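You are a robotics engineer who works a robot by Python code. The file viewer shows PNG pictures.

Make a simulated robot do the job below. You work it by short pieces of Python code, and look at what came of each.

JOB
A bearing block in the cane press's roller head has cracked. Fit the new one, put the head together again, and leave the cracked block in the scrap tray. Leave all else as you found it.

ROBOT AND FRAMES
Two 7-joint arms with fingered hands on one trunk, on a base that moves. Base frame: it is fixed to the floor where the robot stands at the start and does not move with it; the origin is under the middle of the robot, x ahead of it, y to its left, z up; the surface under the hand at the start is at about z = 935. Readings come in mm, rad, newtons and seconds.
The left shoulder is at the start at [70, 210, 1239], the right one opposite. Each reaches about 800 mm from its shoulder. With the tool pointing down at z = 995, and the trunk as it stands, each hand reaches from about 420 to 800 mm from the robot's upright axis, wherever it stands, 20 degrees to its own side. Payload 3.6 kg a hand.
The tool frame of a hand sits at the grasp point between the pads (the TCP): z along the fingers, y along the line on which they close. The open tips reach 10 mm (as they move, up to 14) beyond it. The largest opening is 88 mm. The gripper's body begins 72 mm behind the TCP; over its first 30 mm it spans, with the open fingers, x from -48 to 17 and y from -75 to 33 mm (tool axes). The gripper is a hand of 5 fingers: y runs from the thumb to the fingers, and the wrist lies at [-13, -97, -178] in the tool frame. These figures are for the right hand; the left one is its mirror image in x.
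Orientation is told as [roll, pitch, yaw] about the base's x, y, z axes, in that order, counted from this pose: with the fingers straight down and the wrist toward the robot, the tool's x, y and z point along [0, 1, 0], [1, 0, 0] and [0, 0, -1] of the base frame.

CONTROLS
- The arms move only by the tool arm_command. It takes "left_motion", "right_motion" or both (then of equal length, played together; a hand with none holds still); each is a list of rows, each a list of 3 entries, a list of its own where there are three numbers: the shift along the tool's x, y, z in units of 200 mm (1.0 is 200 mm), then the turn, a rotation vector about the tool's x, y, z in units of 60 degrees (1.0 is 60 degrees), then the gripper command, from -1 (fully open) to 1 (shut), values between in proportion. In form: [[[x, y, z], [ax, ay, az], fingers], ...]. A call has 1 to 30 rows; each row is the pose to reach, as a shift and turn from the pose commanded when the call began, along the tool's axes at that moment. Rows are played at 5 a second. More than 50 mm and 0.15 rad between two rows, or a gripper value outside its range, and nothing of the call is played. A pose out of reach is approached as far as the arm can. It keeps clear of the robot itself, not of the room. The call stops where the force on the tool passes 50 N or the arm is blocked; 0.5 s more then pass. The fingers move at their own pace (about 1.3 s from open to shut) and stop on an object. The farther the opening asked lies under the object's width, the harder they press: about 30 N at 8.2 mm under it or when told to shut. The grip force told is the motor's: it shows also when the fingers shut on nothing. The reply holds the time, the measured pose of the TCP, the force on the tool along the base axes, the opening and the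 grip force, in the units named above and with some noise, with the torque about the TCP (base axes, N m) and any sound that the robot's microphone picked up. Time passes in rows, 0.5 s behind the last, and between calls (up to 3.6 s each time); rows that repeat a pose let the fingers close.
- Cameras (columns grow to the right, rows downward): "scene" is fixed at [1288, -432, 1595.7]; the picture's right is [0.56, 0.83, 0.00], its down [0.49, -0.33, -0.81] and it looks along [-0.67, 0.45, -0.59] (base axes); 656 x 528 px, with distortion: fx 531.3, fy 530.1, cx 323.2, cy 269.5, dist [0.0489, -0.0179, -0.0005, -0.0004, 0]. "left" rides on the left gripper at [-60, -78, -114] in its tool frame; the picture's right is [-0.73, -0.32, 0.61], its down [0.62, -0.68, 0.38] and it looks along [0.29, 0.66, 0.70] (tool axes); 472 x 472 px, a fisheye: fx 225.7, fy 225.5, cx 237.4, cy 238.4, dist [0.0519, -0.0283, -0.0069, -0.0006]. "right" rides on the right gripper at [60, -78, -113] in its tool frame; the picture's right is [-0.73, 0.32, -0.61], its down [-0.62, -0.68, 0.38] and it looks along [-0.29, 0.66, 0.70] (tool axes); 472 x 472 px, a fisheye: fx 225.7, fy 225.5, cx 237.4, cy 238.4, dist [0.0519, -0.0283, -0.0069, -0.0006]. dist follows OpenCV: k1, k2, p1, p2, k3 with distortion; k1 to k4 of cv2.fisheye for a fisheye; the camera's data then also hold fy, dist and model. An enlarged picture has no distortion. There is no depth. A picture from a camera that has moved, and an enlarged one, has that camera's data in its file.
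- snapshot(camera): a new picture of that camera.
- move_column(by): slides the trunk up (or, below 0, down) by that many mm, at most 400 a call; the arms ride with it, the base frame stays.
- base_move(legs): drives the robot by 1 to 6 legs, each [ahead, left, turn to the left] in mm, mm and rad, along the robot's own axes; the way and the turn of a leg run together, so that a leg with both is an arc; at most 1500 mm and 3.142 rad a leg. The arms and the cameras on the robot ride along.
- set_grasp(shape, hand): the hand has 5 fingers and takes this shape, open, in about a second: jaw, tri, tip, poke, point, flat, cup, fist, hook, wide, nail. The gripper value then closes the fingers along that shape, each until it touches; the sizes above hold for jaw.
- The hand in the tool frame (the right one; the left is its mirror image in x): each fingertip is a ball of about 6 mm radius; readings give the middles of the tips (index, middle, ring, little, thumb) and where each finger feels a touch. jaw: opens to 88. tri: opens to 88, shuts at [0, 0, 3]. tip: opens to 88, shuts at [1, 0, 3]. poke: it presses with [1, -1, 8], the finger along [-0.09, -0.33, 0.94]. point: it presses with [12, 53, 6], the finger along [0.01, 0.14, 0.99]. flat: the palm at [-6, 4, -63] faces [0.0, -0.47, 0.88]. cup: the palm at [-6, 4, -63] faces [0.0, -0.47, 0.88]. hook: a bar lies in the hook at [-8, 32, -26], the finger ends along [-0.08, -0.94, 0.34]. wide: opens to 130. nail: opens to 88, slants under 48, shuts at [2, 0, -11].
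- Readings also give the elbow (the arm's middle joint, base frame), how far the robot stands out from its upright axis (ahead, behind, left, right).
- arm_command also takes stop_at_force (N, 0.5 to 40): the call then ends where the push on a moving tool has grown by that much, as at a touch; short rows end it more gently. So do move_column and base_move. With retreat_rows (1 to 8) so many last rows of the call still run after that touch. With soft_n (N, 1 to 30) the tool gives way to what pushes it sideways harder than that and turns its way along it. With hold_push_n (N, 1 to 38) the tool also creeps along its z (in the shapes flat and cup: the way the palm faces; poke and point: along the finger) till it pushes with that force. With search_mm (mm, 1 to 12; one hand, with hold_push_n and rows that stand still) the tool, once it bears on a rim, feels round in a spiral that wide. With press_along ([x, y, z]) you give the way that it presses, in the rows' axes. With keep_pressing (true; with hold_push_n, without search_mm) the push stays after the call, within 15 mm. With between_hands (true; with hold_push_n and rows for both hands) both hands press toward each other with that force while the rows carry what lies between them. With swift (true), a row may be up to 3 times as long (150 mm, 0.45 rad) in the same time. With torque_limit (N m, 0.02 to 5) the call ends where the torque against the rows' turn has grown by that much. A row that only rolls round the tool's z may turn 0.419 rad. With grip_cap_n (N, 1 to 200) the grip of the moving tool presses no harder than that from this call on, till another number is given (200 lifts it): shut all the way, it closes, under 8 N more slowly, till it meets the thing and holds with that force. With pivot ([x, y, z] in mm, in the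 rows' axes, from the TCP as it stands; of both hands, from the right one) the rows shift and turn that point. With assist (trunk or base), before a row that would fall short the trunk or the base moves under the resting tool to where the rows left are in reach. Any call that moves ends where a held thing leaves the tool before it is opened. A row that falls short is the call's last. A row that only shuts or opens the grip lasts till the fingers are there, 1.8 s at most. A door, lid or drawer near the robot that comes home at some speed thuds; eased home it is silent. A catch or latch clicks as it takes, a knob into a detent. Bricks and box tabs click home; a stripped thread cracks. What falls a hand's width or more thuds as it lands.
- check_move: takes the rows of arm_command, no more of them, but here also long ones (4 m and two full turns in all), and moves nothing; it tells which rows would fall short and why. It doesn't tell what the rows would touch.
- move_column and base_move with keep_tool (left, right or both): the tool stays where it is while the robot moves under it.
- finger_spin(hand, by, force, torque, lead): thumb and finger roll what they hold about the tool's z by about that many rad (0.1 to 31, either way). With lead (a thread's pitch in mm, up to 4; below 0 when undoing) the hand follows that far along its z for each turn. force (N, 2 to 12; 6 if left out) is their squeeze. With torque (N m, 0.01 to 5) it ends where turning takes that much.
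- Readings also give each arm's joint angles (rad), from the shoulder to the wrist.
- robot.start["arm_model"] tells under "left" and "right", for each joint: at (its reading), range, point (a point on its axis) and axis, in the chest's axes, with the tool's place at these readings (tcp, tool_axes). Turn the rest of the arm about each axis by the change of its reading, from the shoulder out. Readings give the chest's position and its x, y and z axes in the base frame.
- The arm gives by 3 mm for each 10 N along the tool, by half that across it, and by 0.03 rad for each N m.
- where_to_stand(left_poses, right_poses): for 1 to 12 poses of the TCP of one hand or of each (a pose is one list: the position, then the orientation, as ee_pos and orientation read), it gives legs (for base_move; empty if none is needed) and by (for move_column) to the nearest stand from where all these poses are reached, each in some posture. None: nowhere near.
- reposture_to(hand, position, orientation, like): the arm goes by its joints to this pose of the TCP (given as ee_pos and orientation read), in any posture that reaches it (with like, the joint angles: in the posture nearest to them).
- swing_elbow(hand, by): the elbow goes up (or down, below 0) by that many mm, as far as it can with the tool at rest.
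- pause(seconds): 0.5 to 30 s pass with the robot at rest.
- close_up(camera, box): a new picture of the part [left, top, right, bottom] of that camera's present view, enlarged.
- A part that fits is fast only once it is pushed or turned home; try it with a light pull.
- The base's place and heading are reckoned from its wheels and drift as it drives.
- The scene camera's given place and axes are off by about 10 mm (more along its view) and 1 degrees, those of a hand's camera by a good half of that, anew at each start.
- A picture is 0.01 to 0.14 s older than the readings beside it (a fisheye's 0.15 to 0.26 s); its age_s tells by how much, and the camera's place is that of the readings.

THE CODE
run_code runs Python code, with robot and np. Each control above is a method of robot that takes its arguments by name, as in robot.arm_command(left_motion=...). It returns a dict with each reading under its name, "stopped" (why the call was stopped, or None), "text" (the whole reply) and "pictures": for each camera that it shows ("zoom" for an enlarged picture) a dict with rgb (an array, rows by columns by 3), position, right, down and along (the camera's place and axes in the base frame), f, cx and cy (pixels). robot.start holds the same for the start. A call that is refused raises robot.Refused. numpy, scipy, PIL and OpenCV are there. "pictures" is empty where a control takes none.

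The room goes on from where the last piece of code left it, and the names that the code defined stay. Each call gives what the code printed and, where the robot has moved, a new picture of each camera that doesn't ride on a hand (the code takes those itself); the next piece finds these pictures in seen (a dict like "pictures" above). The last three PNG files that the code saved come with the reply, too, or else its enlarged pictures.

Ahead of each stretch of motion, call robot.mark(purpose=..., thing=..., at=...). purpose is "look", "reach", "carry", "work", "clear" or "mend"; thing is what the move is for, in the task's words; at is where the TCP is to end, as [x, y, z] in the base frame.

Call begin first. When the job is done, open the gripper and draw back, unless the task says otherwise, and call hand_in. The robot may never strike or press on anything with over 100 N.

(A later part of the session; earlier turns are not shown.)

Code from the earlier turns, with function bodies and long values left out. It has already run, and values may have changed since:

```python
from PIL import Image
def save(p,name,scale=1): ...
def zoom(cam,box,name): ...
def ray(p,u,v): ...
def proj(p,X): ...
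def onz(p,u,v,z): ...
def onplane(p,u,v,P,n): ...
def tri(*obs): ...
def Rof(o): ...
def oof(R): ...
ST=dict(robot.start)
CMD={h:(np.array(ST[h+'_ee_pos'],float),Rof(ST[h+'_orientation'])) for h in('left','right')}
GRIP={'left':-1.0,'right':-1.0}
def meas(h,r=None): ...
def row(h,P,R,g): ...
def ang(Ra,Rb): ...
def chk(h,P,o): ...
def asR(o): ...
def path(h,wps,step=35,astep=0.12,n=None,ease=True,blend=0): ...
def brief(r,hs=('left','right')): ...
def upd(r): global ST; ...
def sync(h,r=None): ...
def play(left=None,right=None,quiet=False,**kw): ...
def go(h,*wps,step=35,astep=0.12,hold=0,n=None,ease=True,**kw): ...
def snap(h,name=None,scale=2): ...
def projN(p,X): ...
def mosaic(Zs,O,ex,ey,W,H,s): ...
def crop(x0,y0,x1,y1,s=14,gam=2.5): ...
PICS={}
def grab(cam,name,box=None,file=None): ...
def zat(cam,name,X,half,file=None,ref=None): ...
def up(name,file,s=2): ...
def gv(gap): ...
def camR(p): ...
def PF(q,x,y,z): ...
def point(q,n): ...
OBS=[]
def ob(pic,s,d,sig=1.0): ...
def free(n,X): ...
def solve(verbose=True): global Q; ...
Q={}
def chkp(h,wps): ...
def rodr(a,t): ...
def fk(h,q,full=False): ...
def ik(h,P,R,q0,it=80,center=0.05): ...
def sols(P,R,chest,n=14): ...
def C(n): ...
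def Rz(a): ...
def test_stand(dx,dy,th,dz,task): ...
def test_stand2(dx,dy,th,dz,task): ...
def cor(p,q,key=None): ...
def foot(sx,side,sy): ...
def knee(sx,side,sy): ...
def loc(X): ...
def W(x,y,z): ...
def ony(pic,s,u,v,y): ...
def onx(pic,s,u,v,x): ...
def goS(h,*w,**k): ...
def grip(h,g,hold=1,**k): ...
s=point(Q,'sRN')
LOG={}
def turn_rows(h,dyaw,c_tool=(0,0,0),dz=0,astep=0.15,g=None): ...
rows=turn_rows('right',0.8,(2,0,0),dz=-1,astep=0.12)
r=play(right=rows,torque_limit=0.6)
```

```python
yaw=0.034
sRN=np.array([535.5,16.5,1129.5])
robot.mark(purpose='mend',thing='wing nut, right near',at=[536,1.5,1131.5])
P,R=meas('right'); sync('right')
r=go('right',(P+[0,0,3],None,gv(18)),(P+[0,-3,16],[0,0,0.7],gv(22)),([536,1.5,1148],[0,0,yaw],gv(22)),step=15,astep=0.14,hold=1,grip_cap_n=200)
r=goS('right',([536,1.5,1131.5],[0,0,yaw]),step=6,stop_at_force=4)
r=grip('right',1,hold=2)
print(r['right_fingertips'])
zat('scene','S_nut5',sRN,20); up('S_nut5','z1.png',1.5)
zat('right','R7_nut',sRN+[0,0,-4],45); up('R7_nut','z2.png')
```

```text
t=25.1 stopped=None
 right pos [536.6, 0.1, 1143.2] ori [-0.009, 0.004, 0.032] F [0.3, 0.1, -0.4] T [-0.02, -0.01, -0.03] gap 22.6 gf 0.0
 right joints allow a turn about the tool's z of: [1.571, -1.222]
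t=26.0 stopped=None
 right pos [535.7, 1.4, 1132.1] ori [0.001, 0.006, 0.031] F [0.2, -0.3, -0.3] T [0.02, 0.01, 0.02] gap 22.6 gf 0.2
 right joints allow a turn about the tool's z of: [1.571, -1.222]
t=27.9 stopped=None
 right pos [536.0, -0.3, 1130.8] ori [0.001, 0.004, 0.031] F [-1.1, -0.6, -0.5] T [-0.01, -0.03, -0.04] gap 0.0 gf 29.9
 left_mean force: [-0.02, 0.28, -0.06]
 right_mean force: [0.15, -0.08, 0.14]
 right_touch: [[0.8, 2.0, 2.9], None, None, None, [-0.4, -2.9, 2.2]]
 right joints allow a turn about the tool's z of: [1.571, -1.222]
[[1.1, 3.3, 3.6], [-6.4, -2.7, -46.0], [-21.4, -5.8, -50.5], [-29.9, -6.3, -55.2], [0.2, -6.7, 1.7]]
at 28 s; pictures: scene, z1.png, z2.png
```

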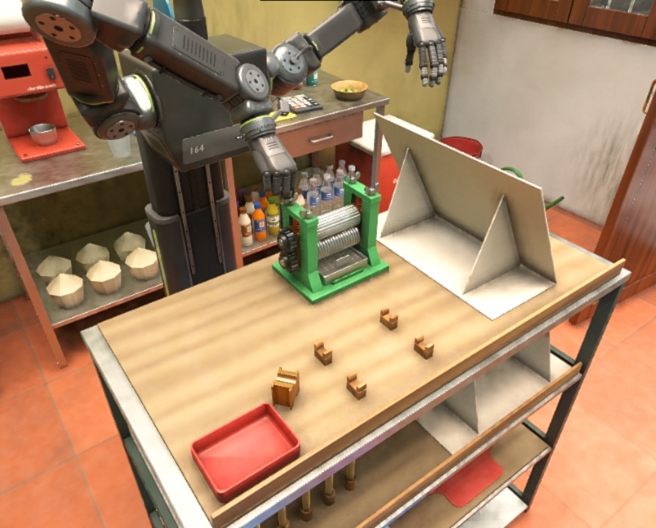

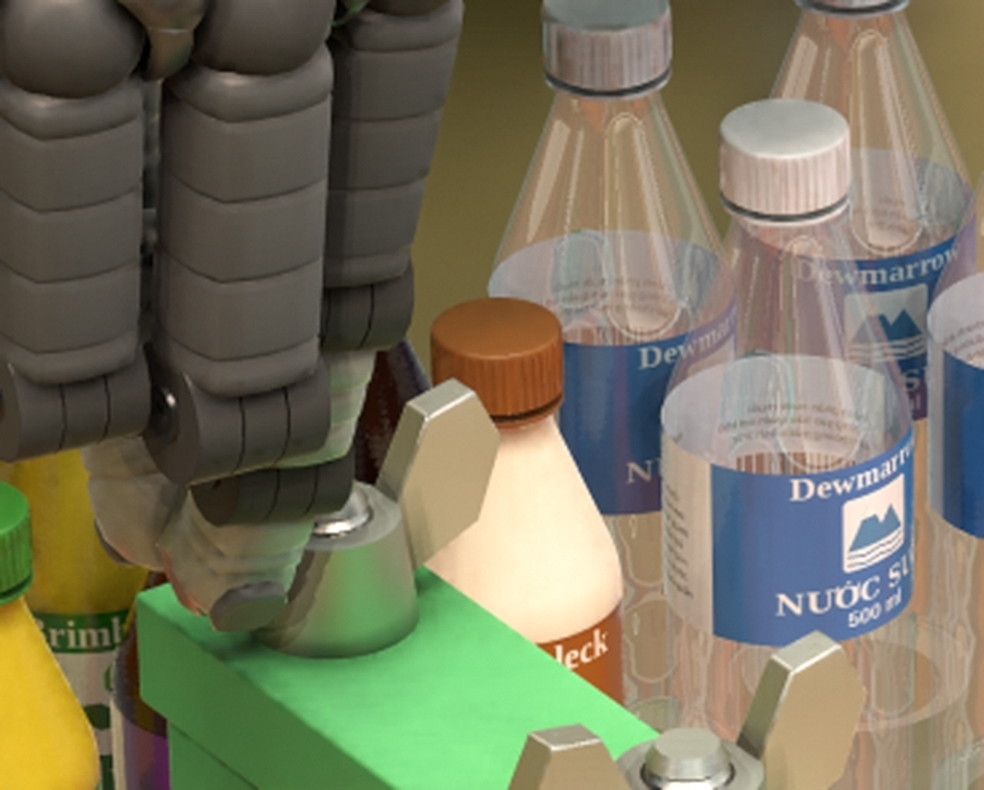

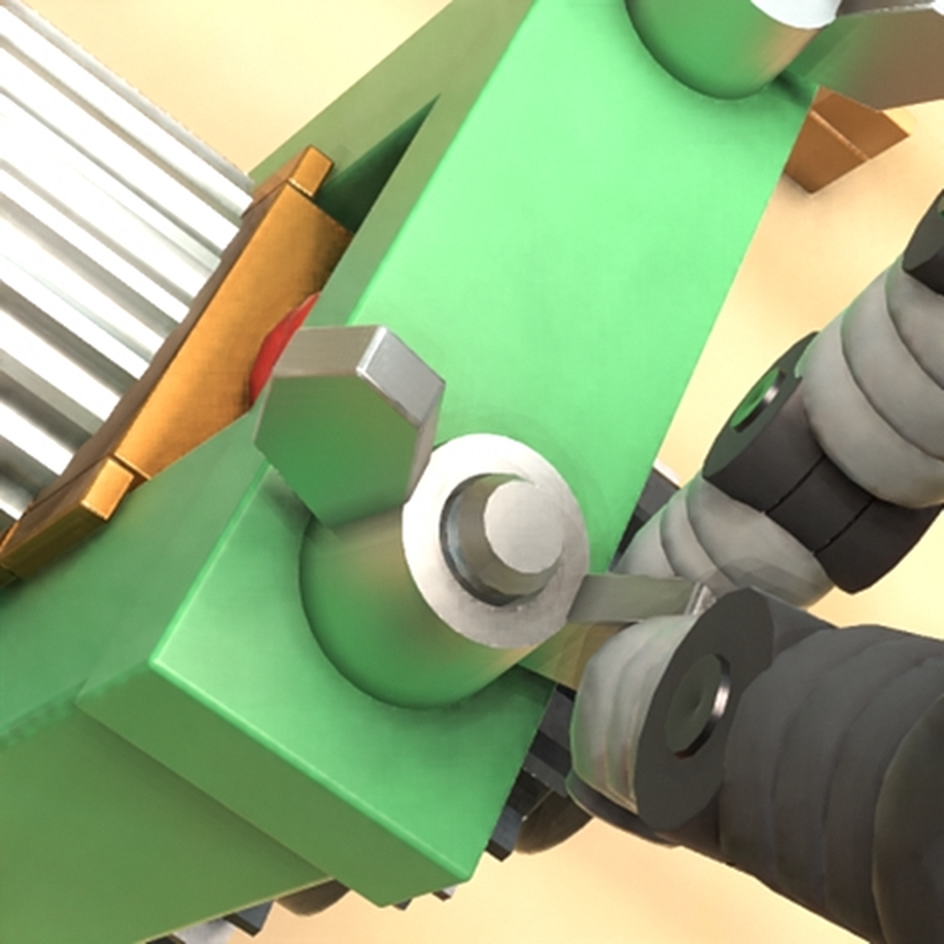

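```python
LOG['nutRN']=(meas('right'),CMD['right'],ST['right_fingertips'],ST['right_joint angles'])
robot.mark(purpose='work',thing='wing nut, right near',at=[536,1,1141])
P,R=CMD['right']
r=go('right',(P+[0,0,10],),step=2,ease=False,stop_at_force=13)
print(r['right_fingertips'])
zat('scene','S_nut6',sRN,20); up('S_nut6','z1.png',1.5)
zat('right','R8_nut',sRN+[0,0,-4],45); up('R8_nut','z2.png')
```

```text
t=29.4 stopped=stopped in row 5 (right hand): the force on the tool changed by as much as was asked; the commanded pose now lies on the row's line, as far along as the tool got
 right pos [535.4, 0.8, 1132.5] ori [0.004, 0.002, 0.03] F [0.0, -1.1, -4.8] T [-0.02, -0.05, -0.02] gap 0.0 gf 29.7
 right_touch: [[0.6, 1.2, 2.5], None, None, None, [-0.4, -3.0, 2.0]]
 right joints allow a turn about the tool's z of: [1.571, -1.222]
 stopped in row 5 (right hand): the force on the tool changed by as much as was asked; the commanded pose now lies on the row's line, as far along as the tool got
[[1.8, 3.5, 3.0], [-7.1, -1.8, -49.0], [-20.5, -4.3, -53.9], [-31.1, -4.7, -58.3], [0.2, -6.7, 1.7]]
at 29 s; pictures: scene, z1.png, z2.png
```

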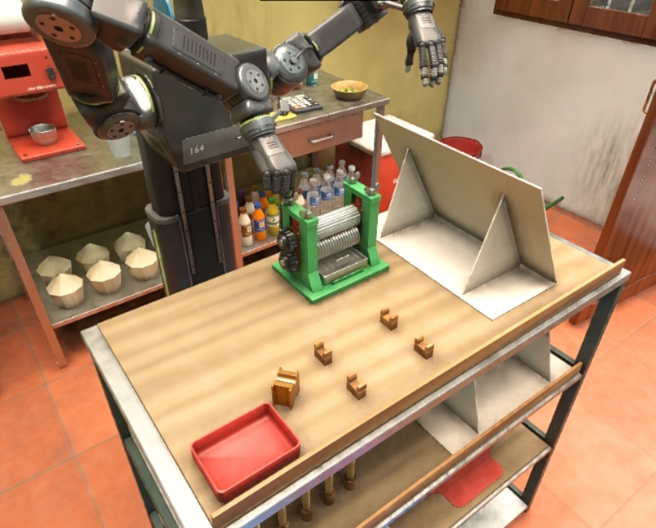

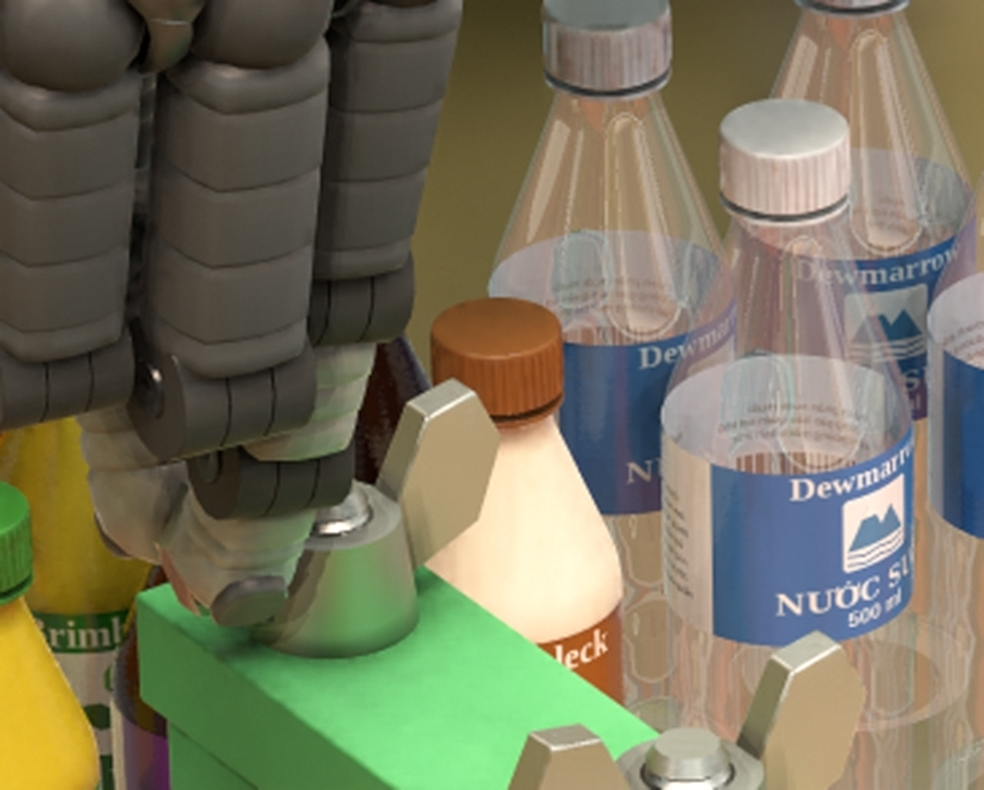

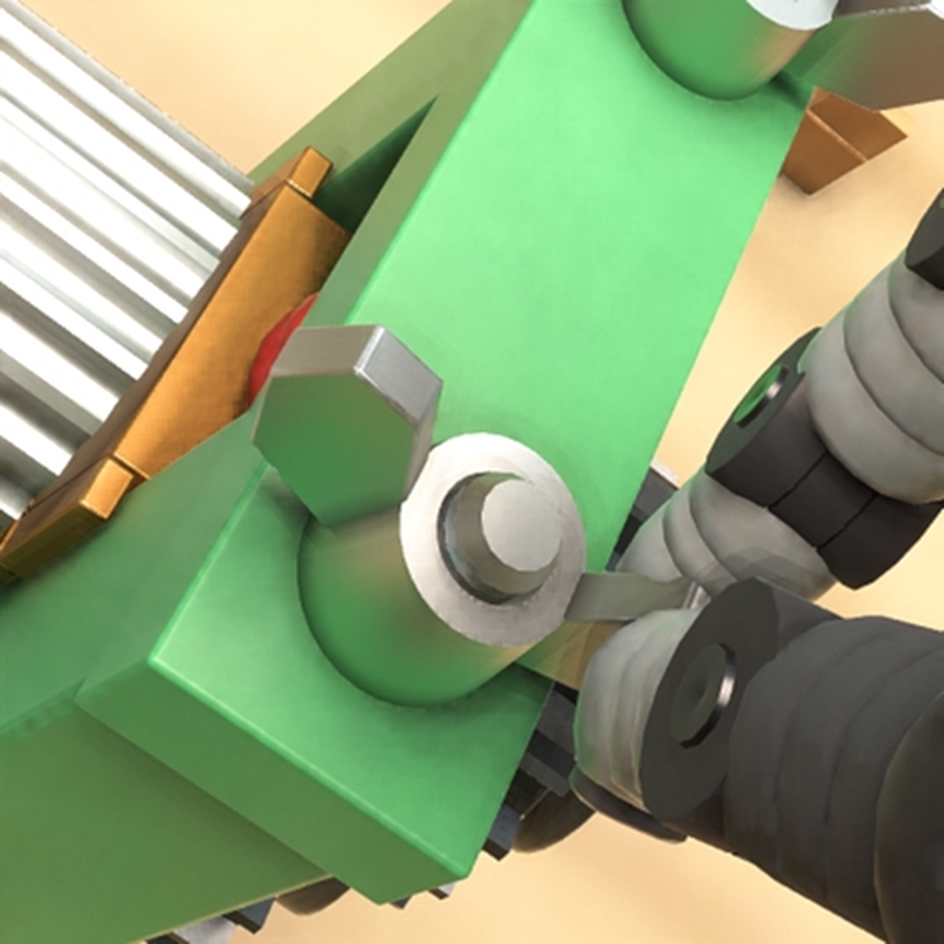

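```python
rows=turn_rows('right',0.7,(15,0,0),dz=-1,astep=0.07)
r=play(right=rows,stop_at_force=16)
print(r['right_fingertips'])
zat('scene','S_nut7',sRN,20); up('S_nut7','z1.png',1.5)
zat('right','R9_nut',sRN+[0,0,-4],45); up('R9_nut','z2.png')
```

```text
t=32.1 stopped=None
 right pos [544.6, 4.9, 1132.3] ori [0.005, 0.003, 0.731] F [-1.6, 0.3, 0.1] T [0.03, -0.02, -0.02] gap 0.0 gf 29.8
 right_touch: [[0.8, 0.9, 3.3], None, None, None, [1.2, -3.2, 2.0]]
 right joints allow a turn about the tool's z of: [2.269, -0.524]
[[1.1, 2.5, 3.4], [-7.1, -1.8, -49.0], [-20.5, -4.3, -53.9], [-31.1, -4.7, -58.3], [0.6, -6.1, 2.2]]
at 32 s; pictures: scene, z1.png, z2.png
```

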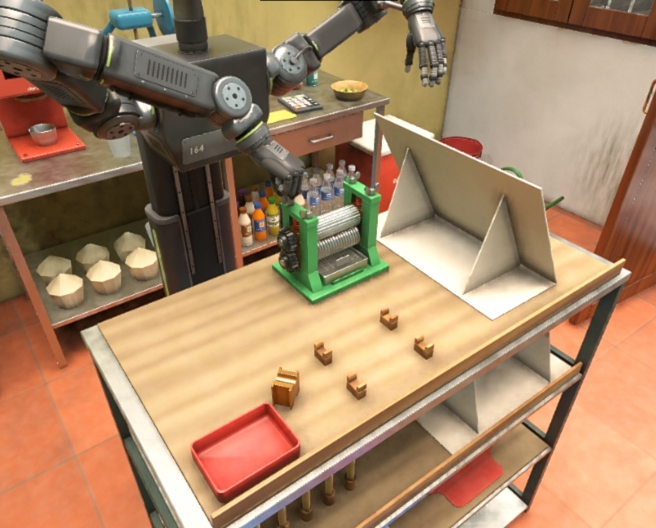

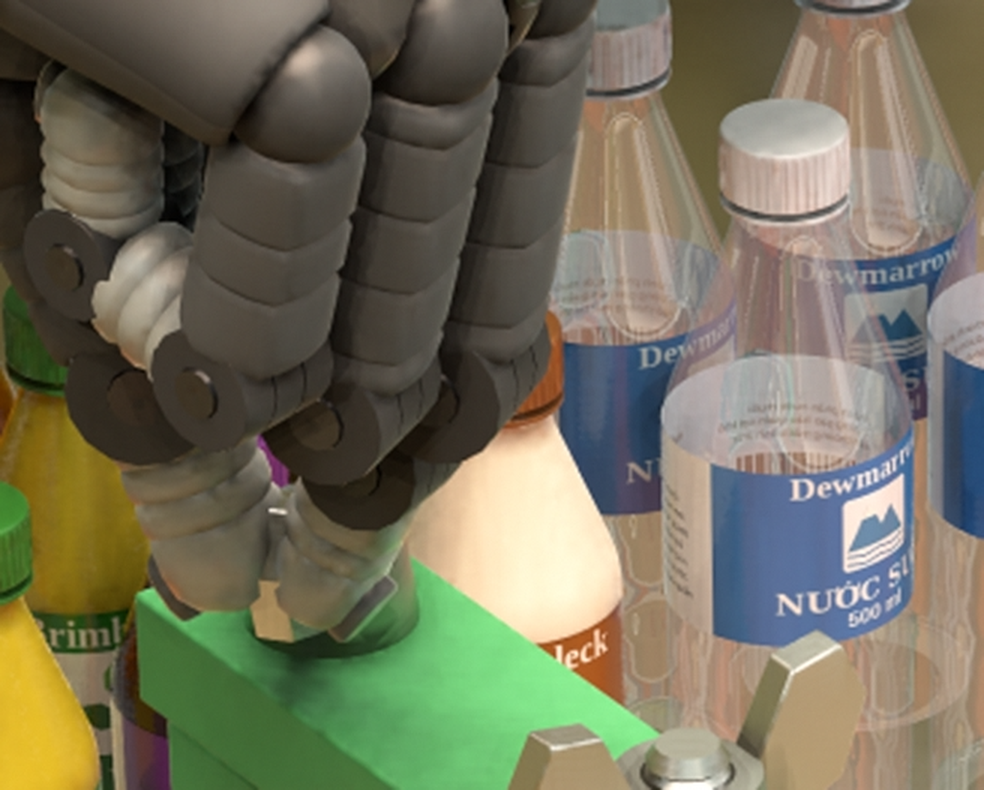

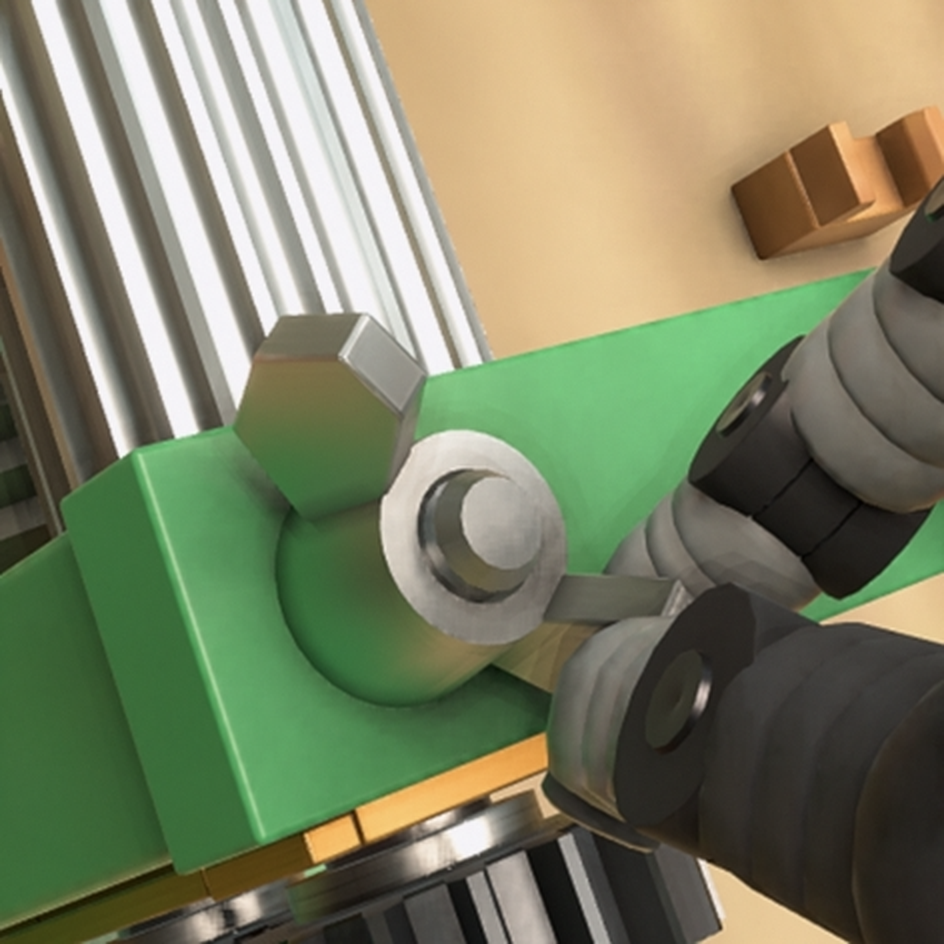

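```python
rows=turn_rows('right',0.45,(15,0,0),dz=2.0,astep=0.12)
print(robot.check_move(right_motion=[row('right',*w) for w in rows])['text'].split('\n')[0])
r=play(right=rows+rows[-1:]*2,stop_at_force=10)
print(r['right_fingertips'])
zat('scene','S_nut8',sRN,20); up('S_nut8','z1.png',1.5)
zat('right','R10_nut',sRN+[0,0,-4],45); up('R10_nut','z2.png')
```

```text
every row is in reach
t=33.5 stopped=None
 right pos [548.5, 10.3, 1132.7] ori [0.0, 0.0, 1.186] F [-1.0, -0.2, -5.5] T [0.06, -0.04, -0.01] gap 0.0 gf 30.2
 left_mean force: [0.27, 0.09, -0.11]
 right_mean force: [-2.22, 0.49, -4.35]
 right_touch: [[2.2, 0.8, 2.9], None, None, None, [1.3, -3.8, 2.3]]
 right joints allow a turn about the tool's z of: [2.618, 0.0]
[[1.1, 2.5, 3.4], [-7.1, -1.8, -49.0], [-20.5, -4.3, -53.9], [-31.1, -4.7, -58.3], [0.6, -6.1, 2.2]]
at 34 s; pictures: scene, z1.png, z2.png
```

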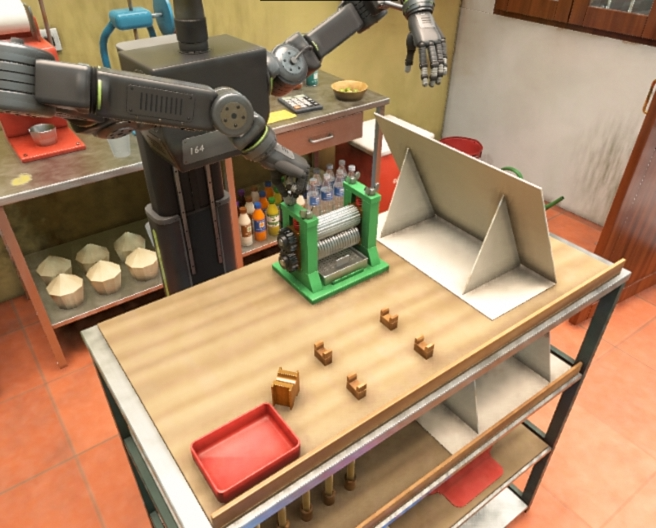

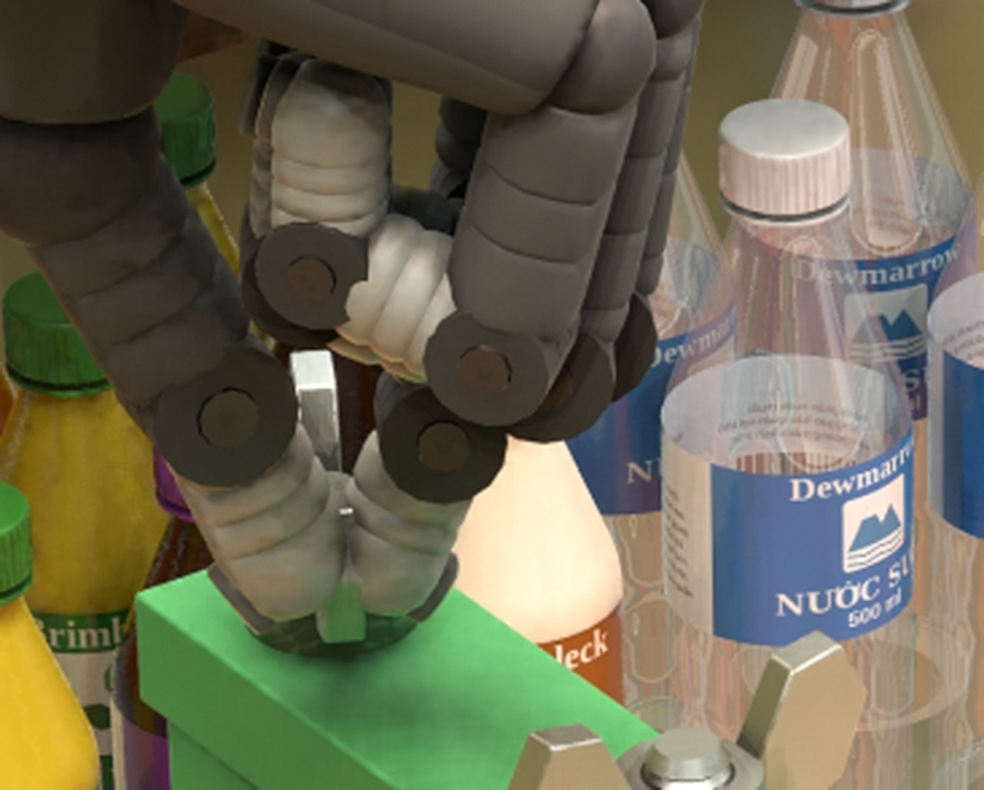

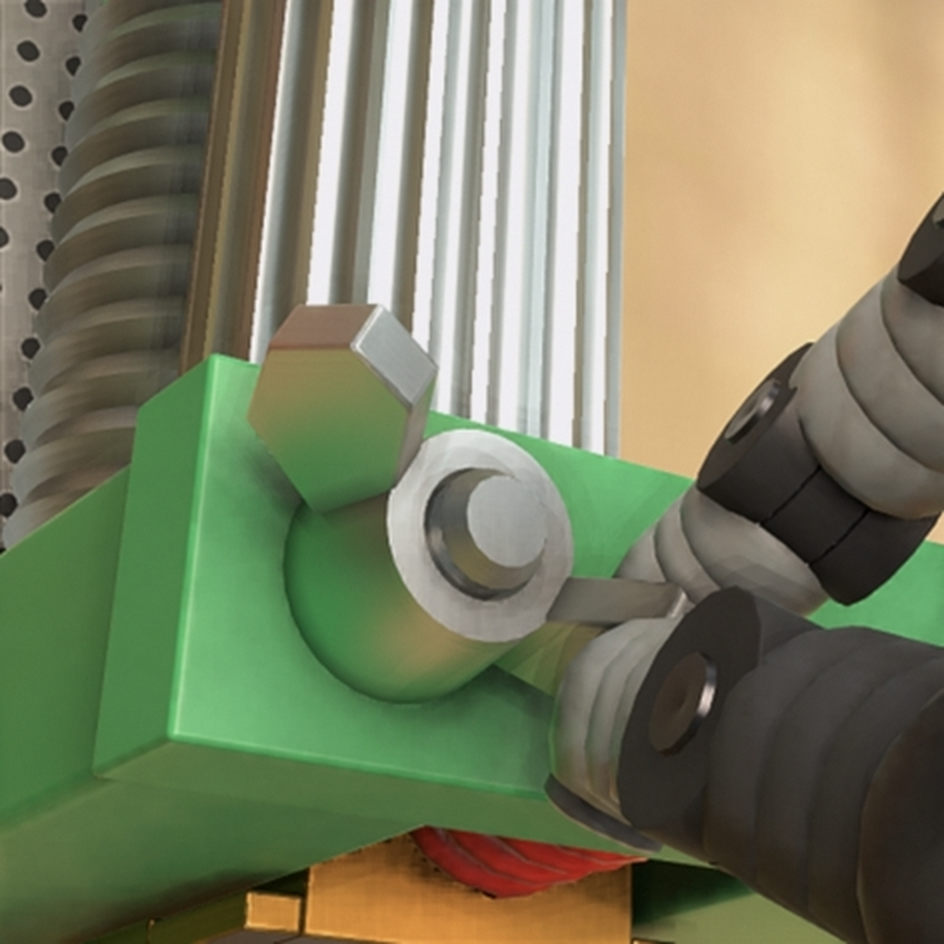

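```python
ob('R7_nut',2,{'sRN':(525,527),'cR-+':(153,662),'cR-+b':(76,694),'cR--b':(381,905),'cR--':(470,877)})
ob('R9_nut',2,{'sRN':(501,522),'cR-+':(134,452),'cR-+b':(61,501),'cR--b':(178,873),'cR--':(262,838)})
ob('R10_nut',2,{'sRN':(507,521),'cR-+':(214,356),'cR-+b':(138,408),'cR--b':(93,777),'cR--':(171,738)})
OBS[:]=[o for o in OBS if not(o[0]=='R6_nut' and o[1]=='cR--')]
solve()
for n in ['sRN','sRF','sLN','sLF']: print(n,point(Q,n))
P,R=meas('right'); print('stud in tool',R.T@(point(Q,'sRN')-P))
```

```text
{'cx': '562.6±0.6', 'cy': '91.3±0.6', 'yaw': '0.035±0.005', 'zc': '1115.0±1.3', 'hy': '75.1±0.3', 'hx': '30.0±0.1', 'cw': '12.7±0.1', 'cl': '44.8±0.2', 'ct': '11.4±0.1', 'st': '14.4±0.1', 'dx': '-0.505±0.647', 'dy': '0.577±0.930', 'dth': '0.001±0.002', 'fx': '59.1±0.4', 'px': '42.0±0.3', 'pw': '11.3±0.1', 'zb': '960.6±1.6', 'zk': '996.6±1.5'}
scene [  9.03  -7.14 -21.09] [-0.11  0.35  0.12]
left [-5.94 -2.86 -4.94] [-0.3   0.05 -0.59]
right [ 0.56 -3.    2.62] [0.4  0.06 0.37]
  res L2_face cL-+ [-2.24 -1.35]
  res L2_face cL-+b [ 2.87 -0.11]
  res S_tips  [-3.48 -3.16]
  res R3_capR  [-2.18 -1.39]
  res R4_nut sRN [1.17 2.  ]
  res R7_nut cR-+b [0.48 3.49]
sRN [ 535.19   15.23 1129.41]
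sRF [ 595.24   17.34 1129.41]
sLN [ 529.92  165.36 1129.41]
sLF [ 589.97  167.47 1129.41]
stud in tool [14.18 -0.43  3.29]
at 34 s; pictures: none, as the robot has not moved
```

```python
IDX=np.array([0.0,34.5,3.3])   # index tip in the tool frame at gap 56
def stir_rows(c,R,a0,a1,z0,z1,rad=16,da=np.pi/6,g=None,tip=IDX):
    n=int(np.ceil(abs(a1-a0)/da)); out=[]
    for k in range(1,n+1):
        a=a0+(a1-a0)*k/n; T=np.array([c[0]+rad*np.cos(a),c[1]+rad*np.sin(a),z0+(z1-z0)*k/n])
        out.append((T-R@tip,R,GRIP['right'] if g is None else g))
    return out
sRN=point(Q,'sRN')+[0,0.5,0]
P,R=CMD['right']; R=Rof([0,0,1.1])
r=go('right',(P+[0,0,-2],R,gv(56)),n=3,hold=3); print(r['right_fingertips'])
sync('right'); P,R=CMD['right']; R=Rof([0,0,1.1])
T0=sRN[:2]+16*np.array([np.cos(1.0),np.sin(1.0)])
rows=path('right',[(np.r_[T0,1127.5]-R@IDX,R)],step=9,ease=False)+stir_rows(sRN,R,1.0,2.2+2*np.pi-0.5,1127.5,1128.5)
print(robot.check_move(right_motion=[row('right',*w) for w in rows])['text'])
r=play(right=rows,stop_at_force=8)
print(r['right_fingertips'])
zat('scene','S_nut9',sRN,20); up('S_nut9','z1.png',1.5)
zat('right','R11_nut',sRN+[0,0,-4],45); up('R11_nut','z2.png')
```

```text
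t=36.5 stopped=None
 right pos [547.6, 10.6, 1131.9] ori [0.004, 0.006, 1.104] F [-0.7, -0.8, 0.5] T [0.02, 0.03, 0.01] gap 56.0 gf 0.1
 left_mean force: [0.05, 0.12, 0.03]
 right_mean force: [0.12, 0.13, 0.2]
 right joints allow a turn about the tool's z of: [2.443, 0.0]
[[-0.4, 33.6, 2.8], [-8.4, -2.9, -39.8], [-20.9, -5.4, -47.2], [-31.1, -7.2, -52.5], [-0.4, -35.3, 3.4]]
every row is in reach
right fingertips at the last pose, as now bent (base frame): [[534.0, 31.0, 1129.0], [524.0, -6.0, 1172.0], [534.0, -14.0, 1179.0], [543.0, -20.0, 1184.0], [503.0, -31.0, 1129.0]]
t=42.5 stopped=None
 right pos [519.6, 0.4, 1131.7] ori [-0.006, 0.0, 1.103] F [2.5, -0.1, -0.5] T [0.0, -0.01, -0.08] gap 57.5 gf 0.0
 right_touch: [[2.4, 32.5, 1.9], None, None, None, None]
 right joints allow a turn about the tool's z of: [2.618, -0.175]
[[0.4, 35.5, 3.3], [-8.4, -2.9, -39.8], [-20.9, -5.4, -47.2], [-31.1, -7.2, -52.5], [-0.4, -35.3, 3.4]]
at 42 s; pictures: scene, z1.png, z2.png
```

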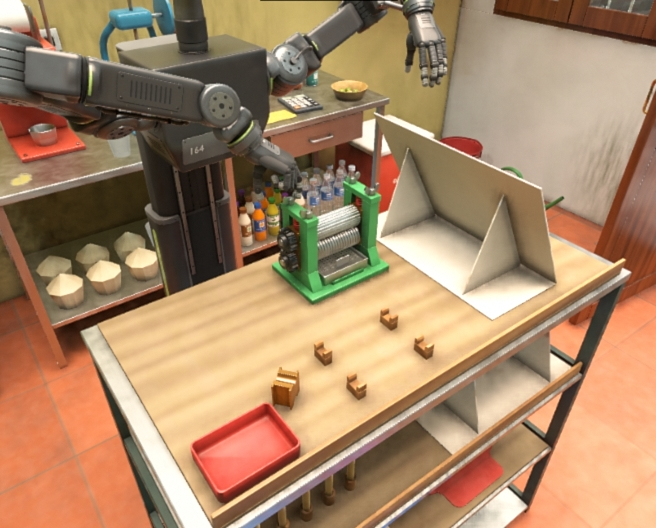

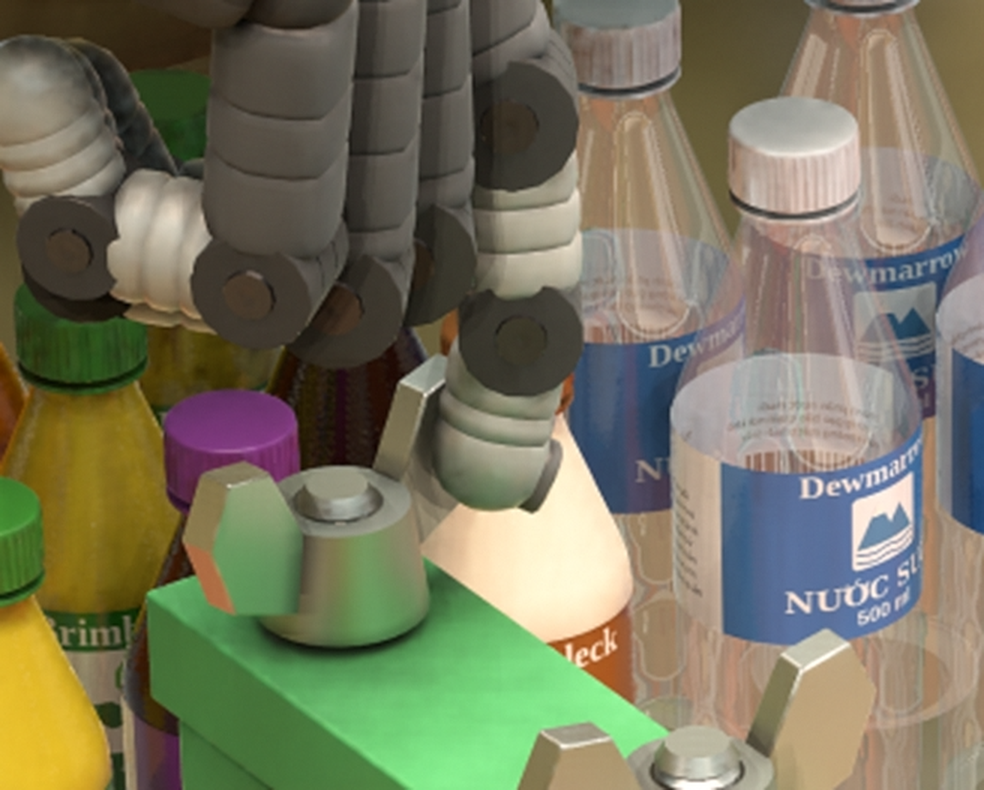

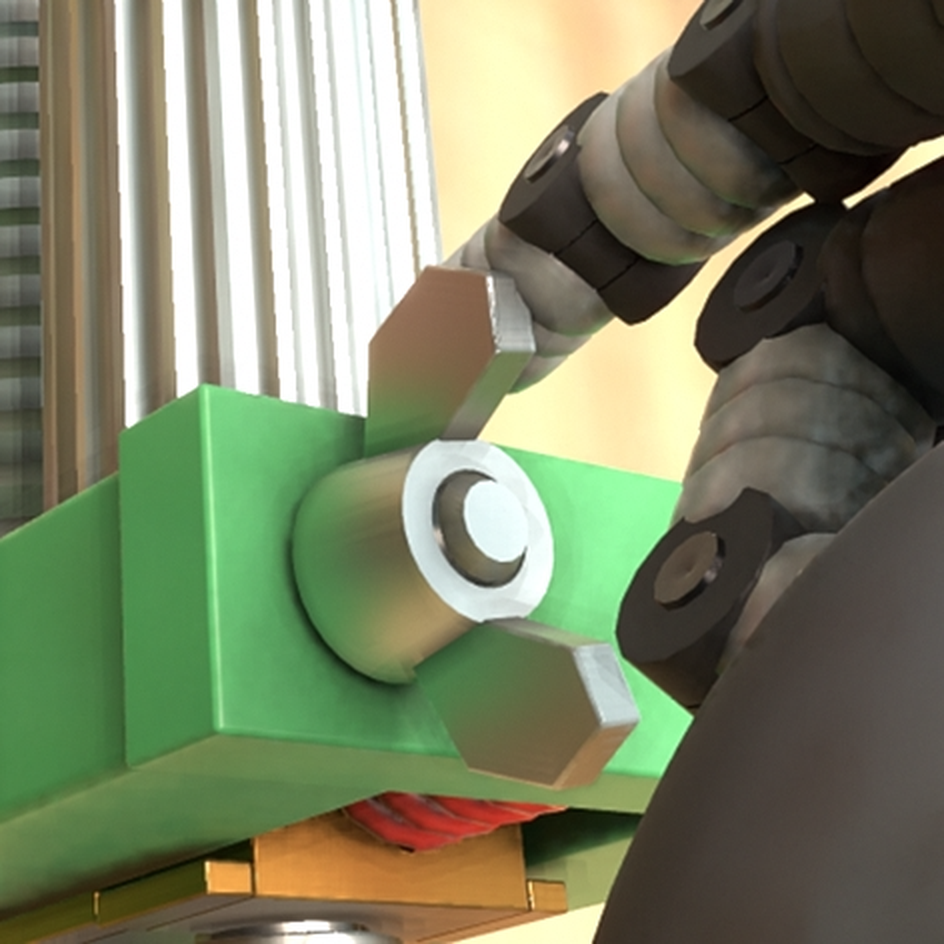

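```python
def sview(name,X,half=13,file='z1.png',s=1.0):
    zat('scene',name,X,half); up(name,file,s); return PICS[name]
NB=sRN+[0,0,-3]
a=sview('S_a',NB)
A0=2.2+2*np.pi-0.5
rows=stir_rows(sRN,R,A0,A0+2*np.pi,1128.5,1129.7,rad=15.5)
r=play(right=rows+rows[-1:])
print(r['right_fingertips'])
b=sview('S_b',NB)
Image.fromarray(np.hstack([a['rgb'],b['rgb']])).save('z1.png')
zat('right','R12_nut',sRN+[0,0,-4],45); up('R12_nut','z2.png')
```

```text
t=45.7 stopped=None
 right pos [517.9, -1.1, 1133.2] ori [-0.006, 0.0, 1.096] F [3.0, 0.6, -0.3] T [-0.05, 0.03, -0.1] gap 60.3 gf 0.0
 right_touch: [[3.1, 34.3, 1.3], None, None, None, None]
 right joints allow a turn about the tool's z of: [2.793, -0.175]
[[-0.4, 36.8, 2.7], [-8.4, -2.9, -39.8], [-20.9, -5.4, -47.2], [-31.1, -7.2, -52.5], [-0.4, -35.3, 3.4]]
at 46 s; pictures: scene, z1.png, z2.png
```

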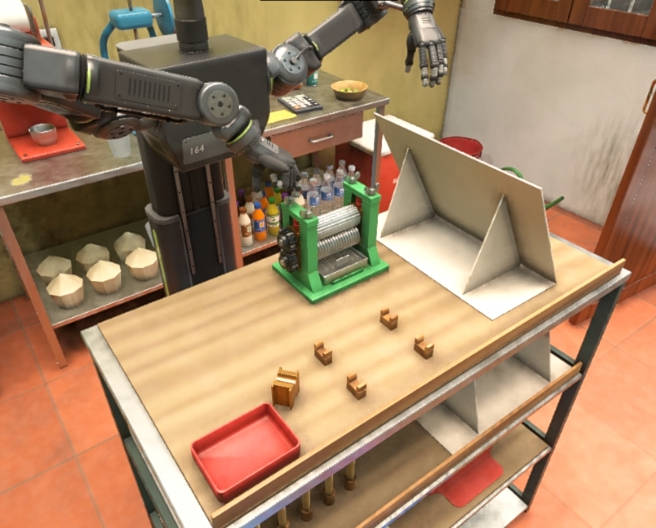

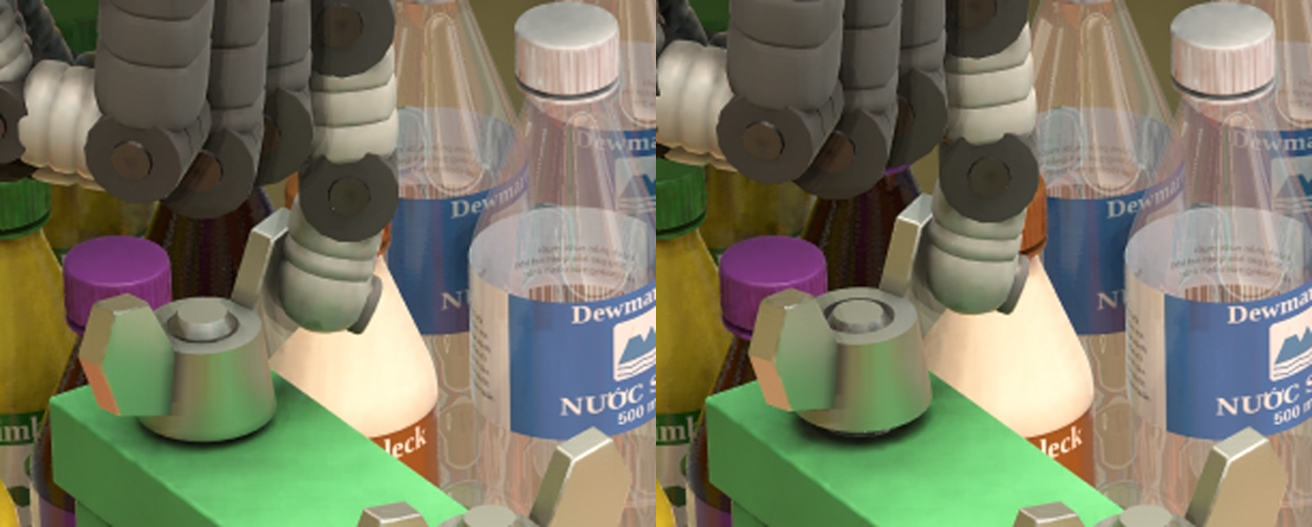

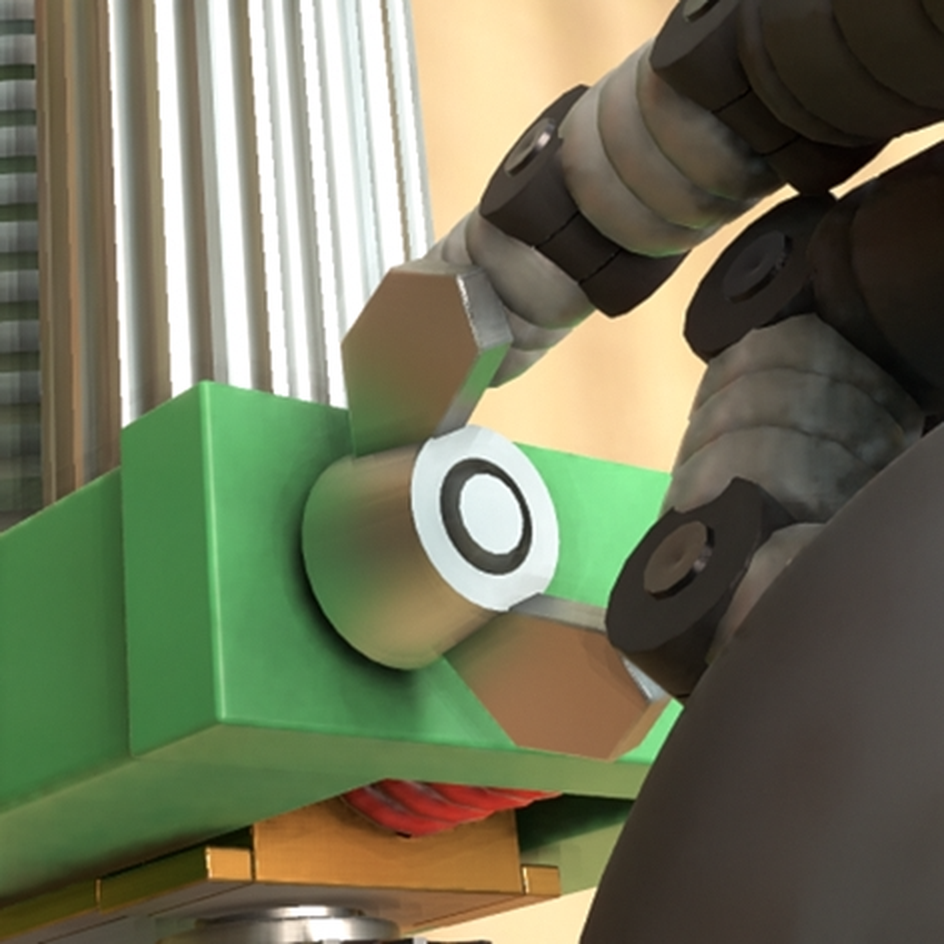

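```python
a=b
rows=stir_rows(sRN,R,A0,A0+2*np.pi,1129.7,1131,rad=15.5)
r=play(right=rows+rows[-1:])
print(r['right_fingertips'])
b=sview('S_c',NB)
Image.fromarray(np.hstack([a['rgb'],b['rgb']])).save('z1.png')
zat('right','R13_nut',sRN+[0,0,-4],45); up('R13_nut','z2.png')
```

```text
t=49.6 stopped=None
 right pos [519.7, -0.8, 1133.6] ori [-0.006, -0.001, 1.096] F [2.6, 0.6, 0.6] T [0.0, 0.0, -0.09] gap 61.2 gf 0.1
 right_touch: [[2.9, 35.2, 1.9], None, None, None, None]
 right joints allow a turn about the tool's z of: [2.618, -0.175]
[[-0.4, 36.8, 2.7], [-8.4, -2.9, -39.8], [-20.9, -5.4, -47.2], [-31.1, -7.2, -52.5], [-0.4, -35.3, 3.4]]
at 50 s; pictures: scene, z1.png, z2.png
```

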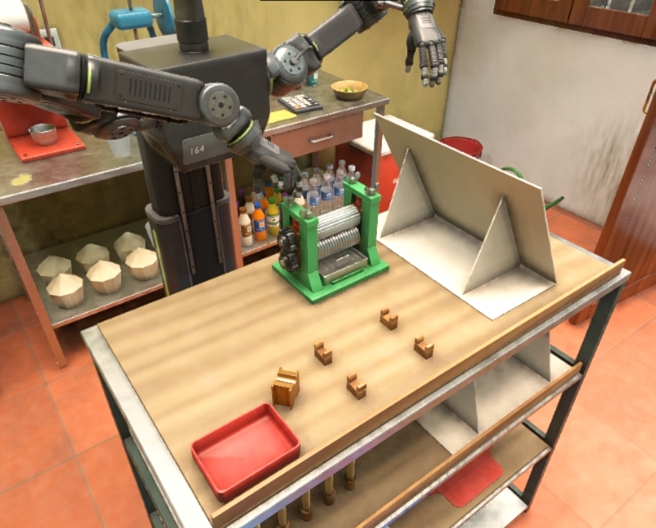

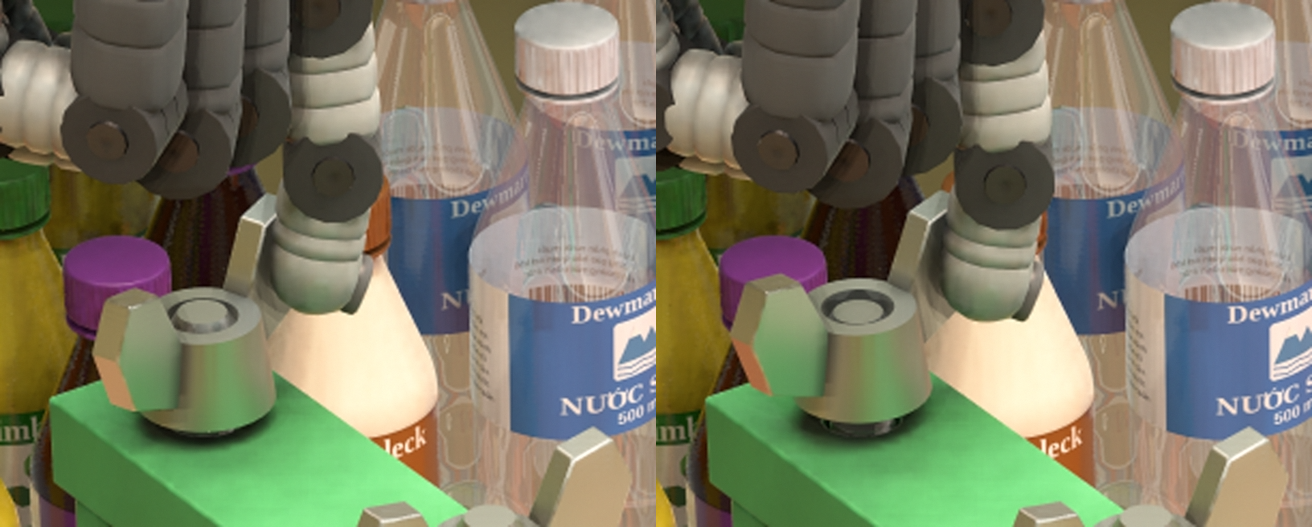

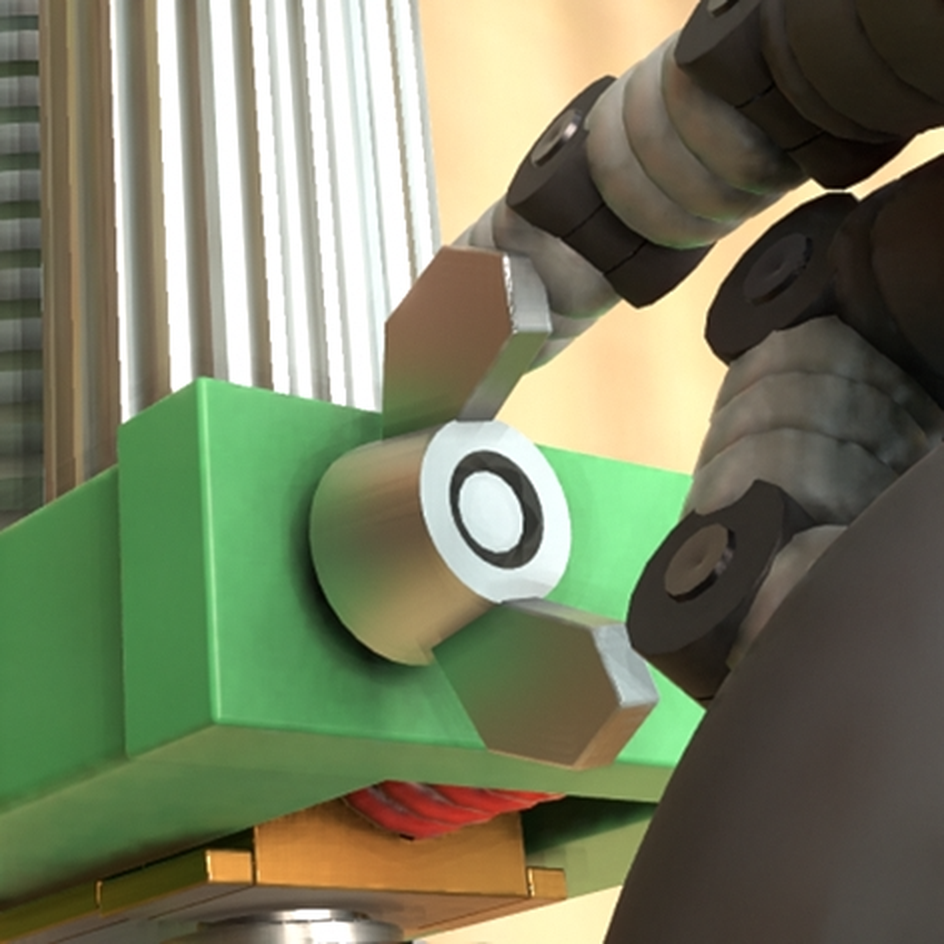

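```python
a=b
rows=stir_rows(sRN,R,A0,A0+4*np.pi,1131,1133.5,rad=15.5)
r=play(right=rows+rows[-1:])
print(r['right_fingertips'])
b=sview('S_d',NB)
Image.fromarray(np.hstack([a['rgb'],b['rgb']])).save('z1.png')
zat('right','R14_nut',sRN+[0,0,-4],45); up('R14_nut','z2.png')
```

```text
t=55.9 stopped=None
 right pos [517.1, -0.3, 1136.1] ori [-0.002, -0.002, 1.1] F [-0.7, 0.1, -0.2] T [0.0, 0.0, -0.03] gap 57.0 gf 0.1
 right joints allow a turn about the tool's z of: [2.618, -0.175]
[[0.1, 34.5, 2.0], [-8.4, -2.9, -39.8], [-20.9, -5.4, -47.2], [-31.1, -7.2, -52.5], [-0.4, -35.3, 3.4]]
at 56 s; pictures: scene, z1.png, z2.png
```

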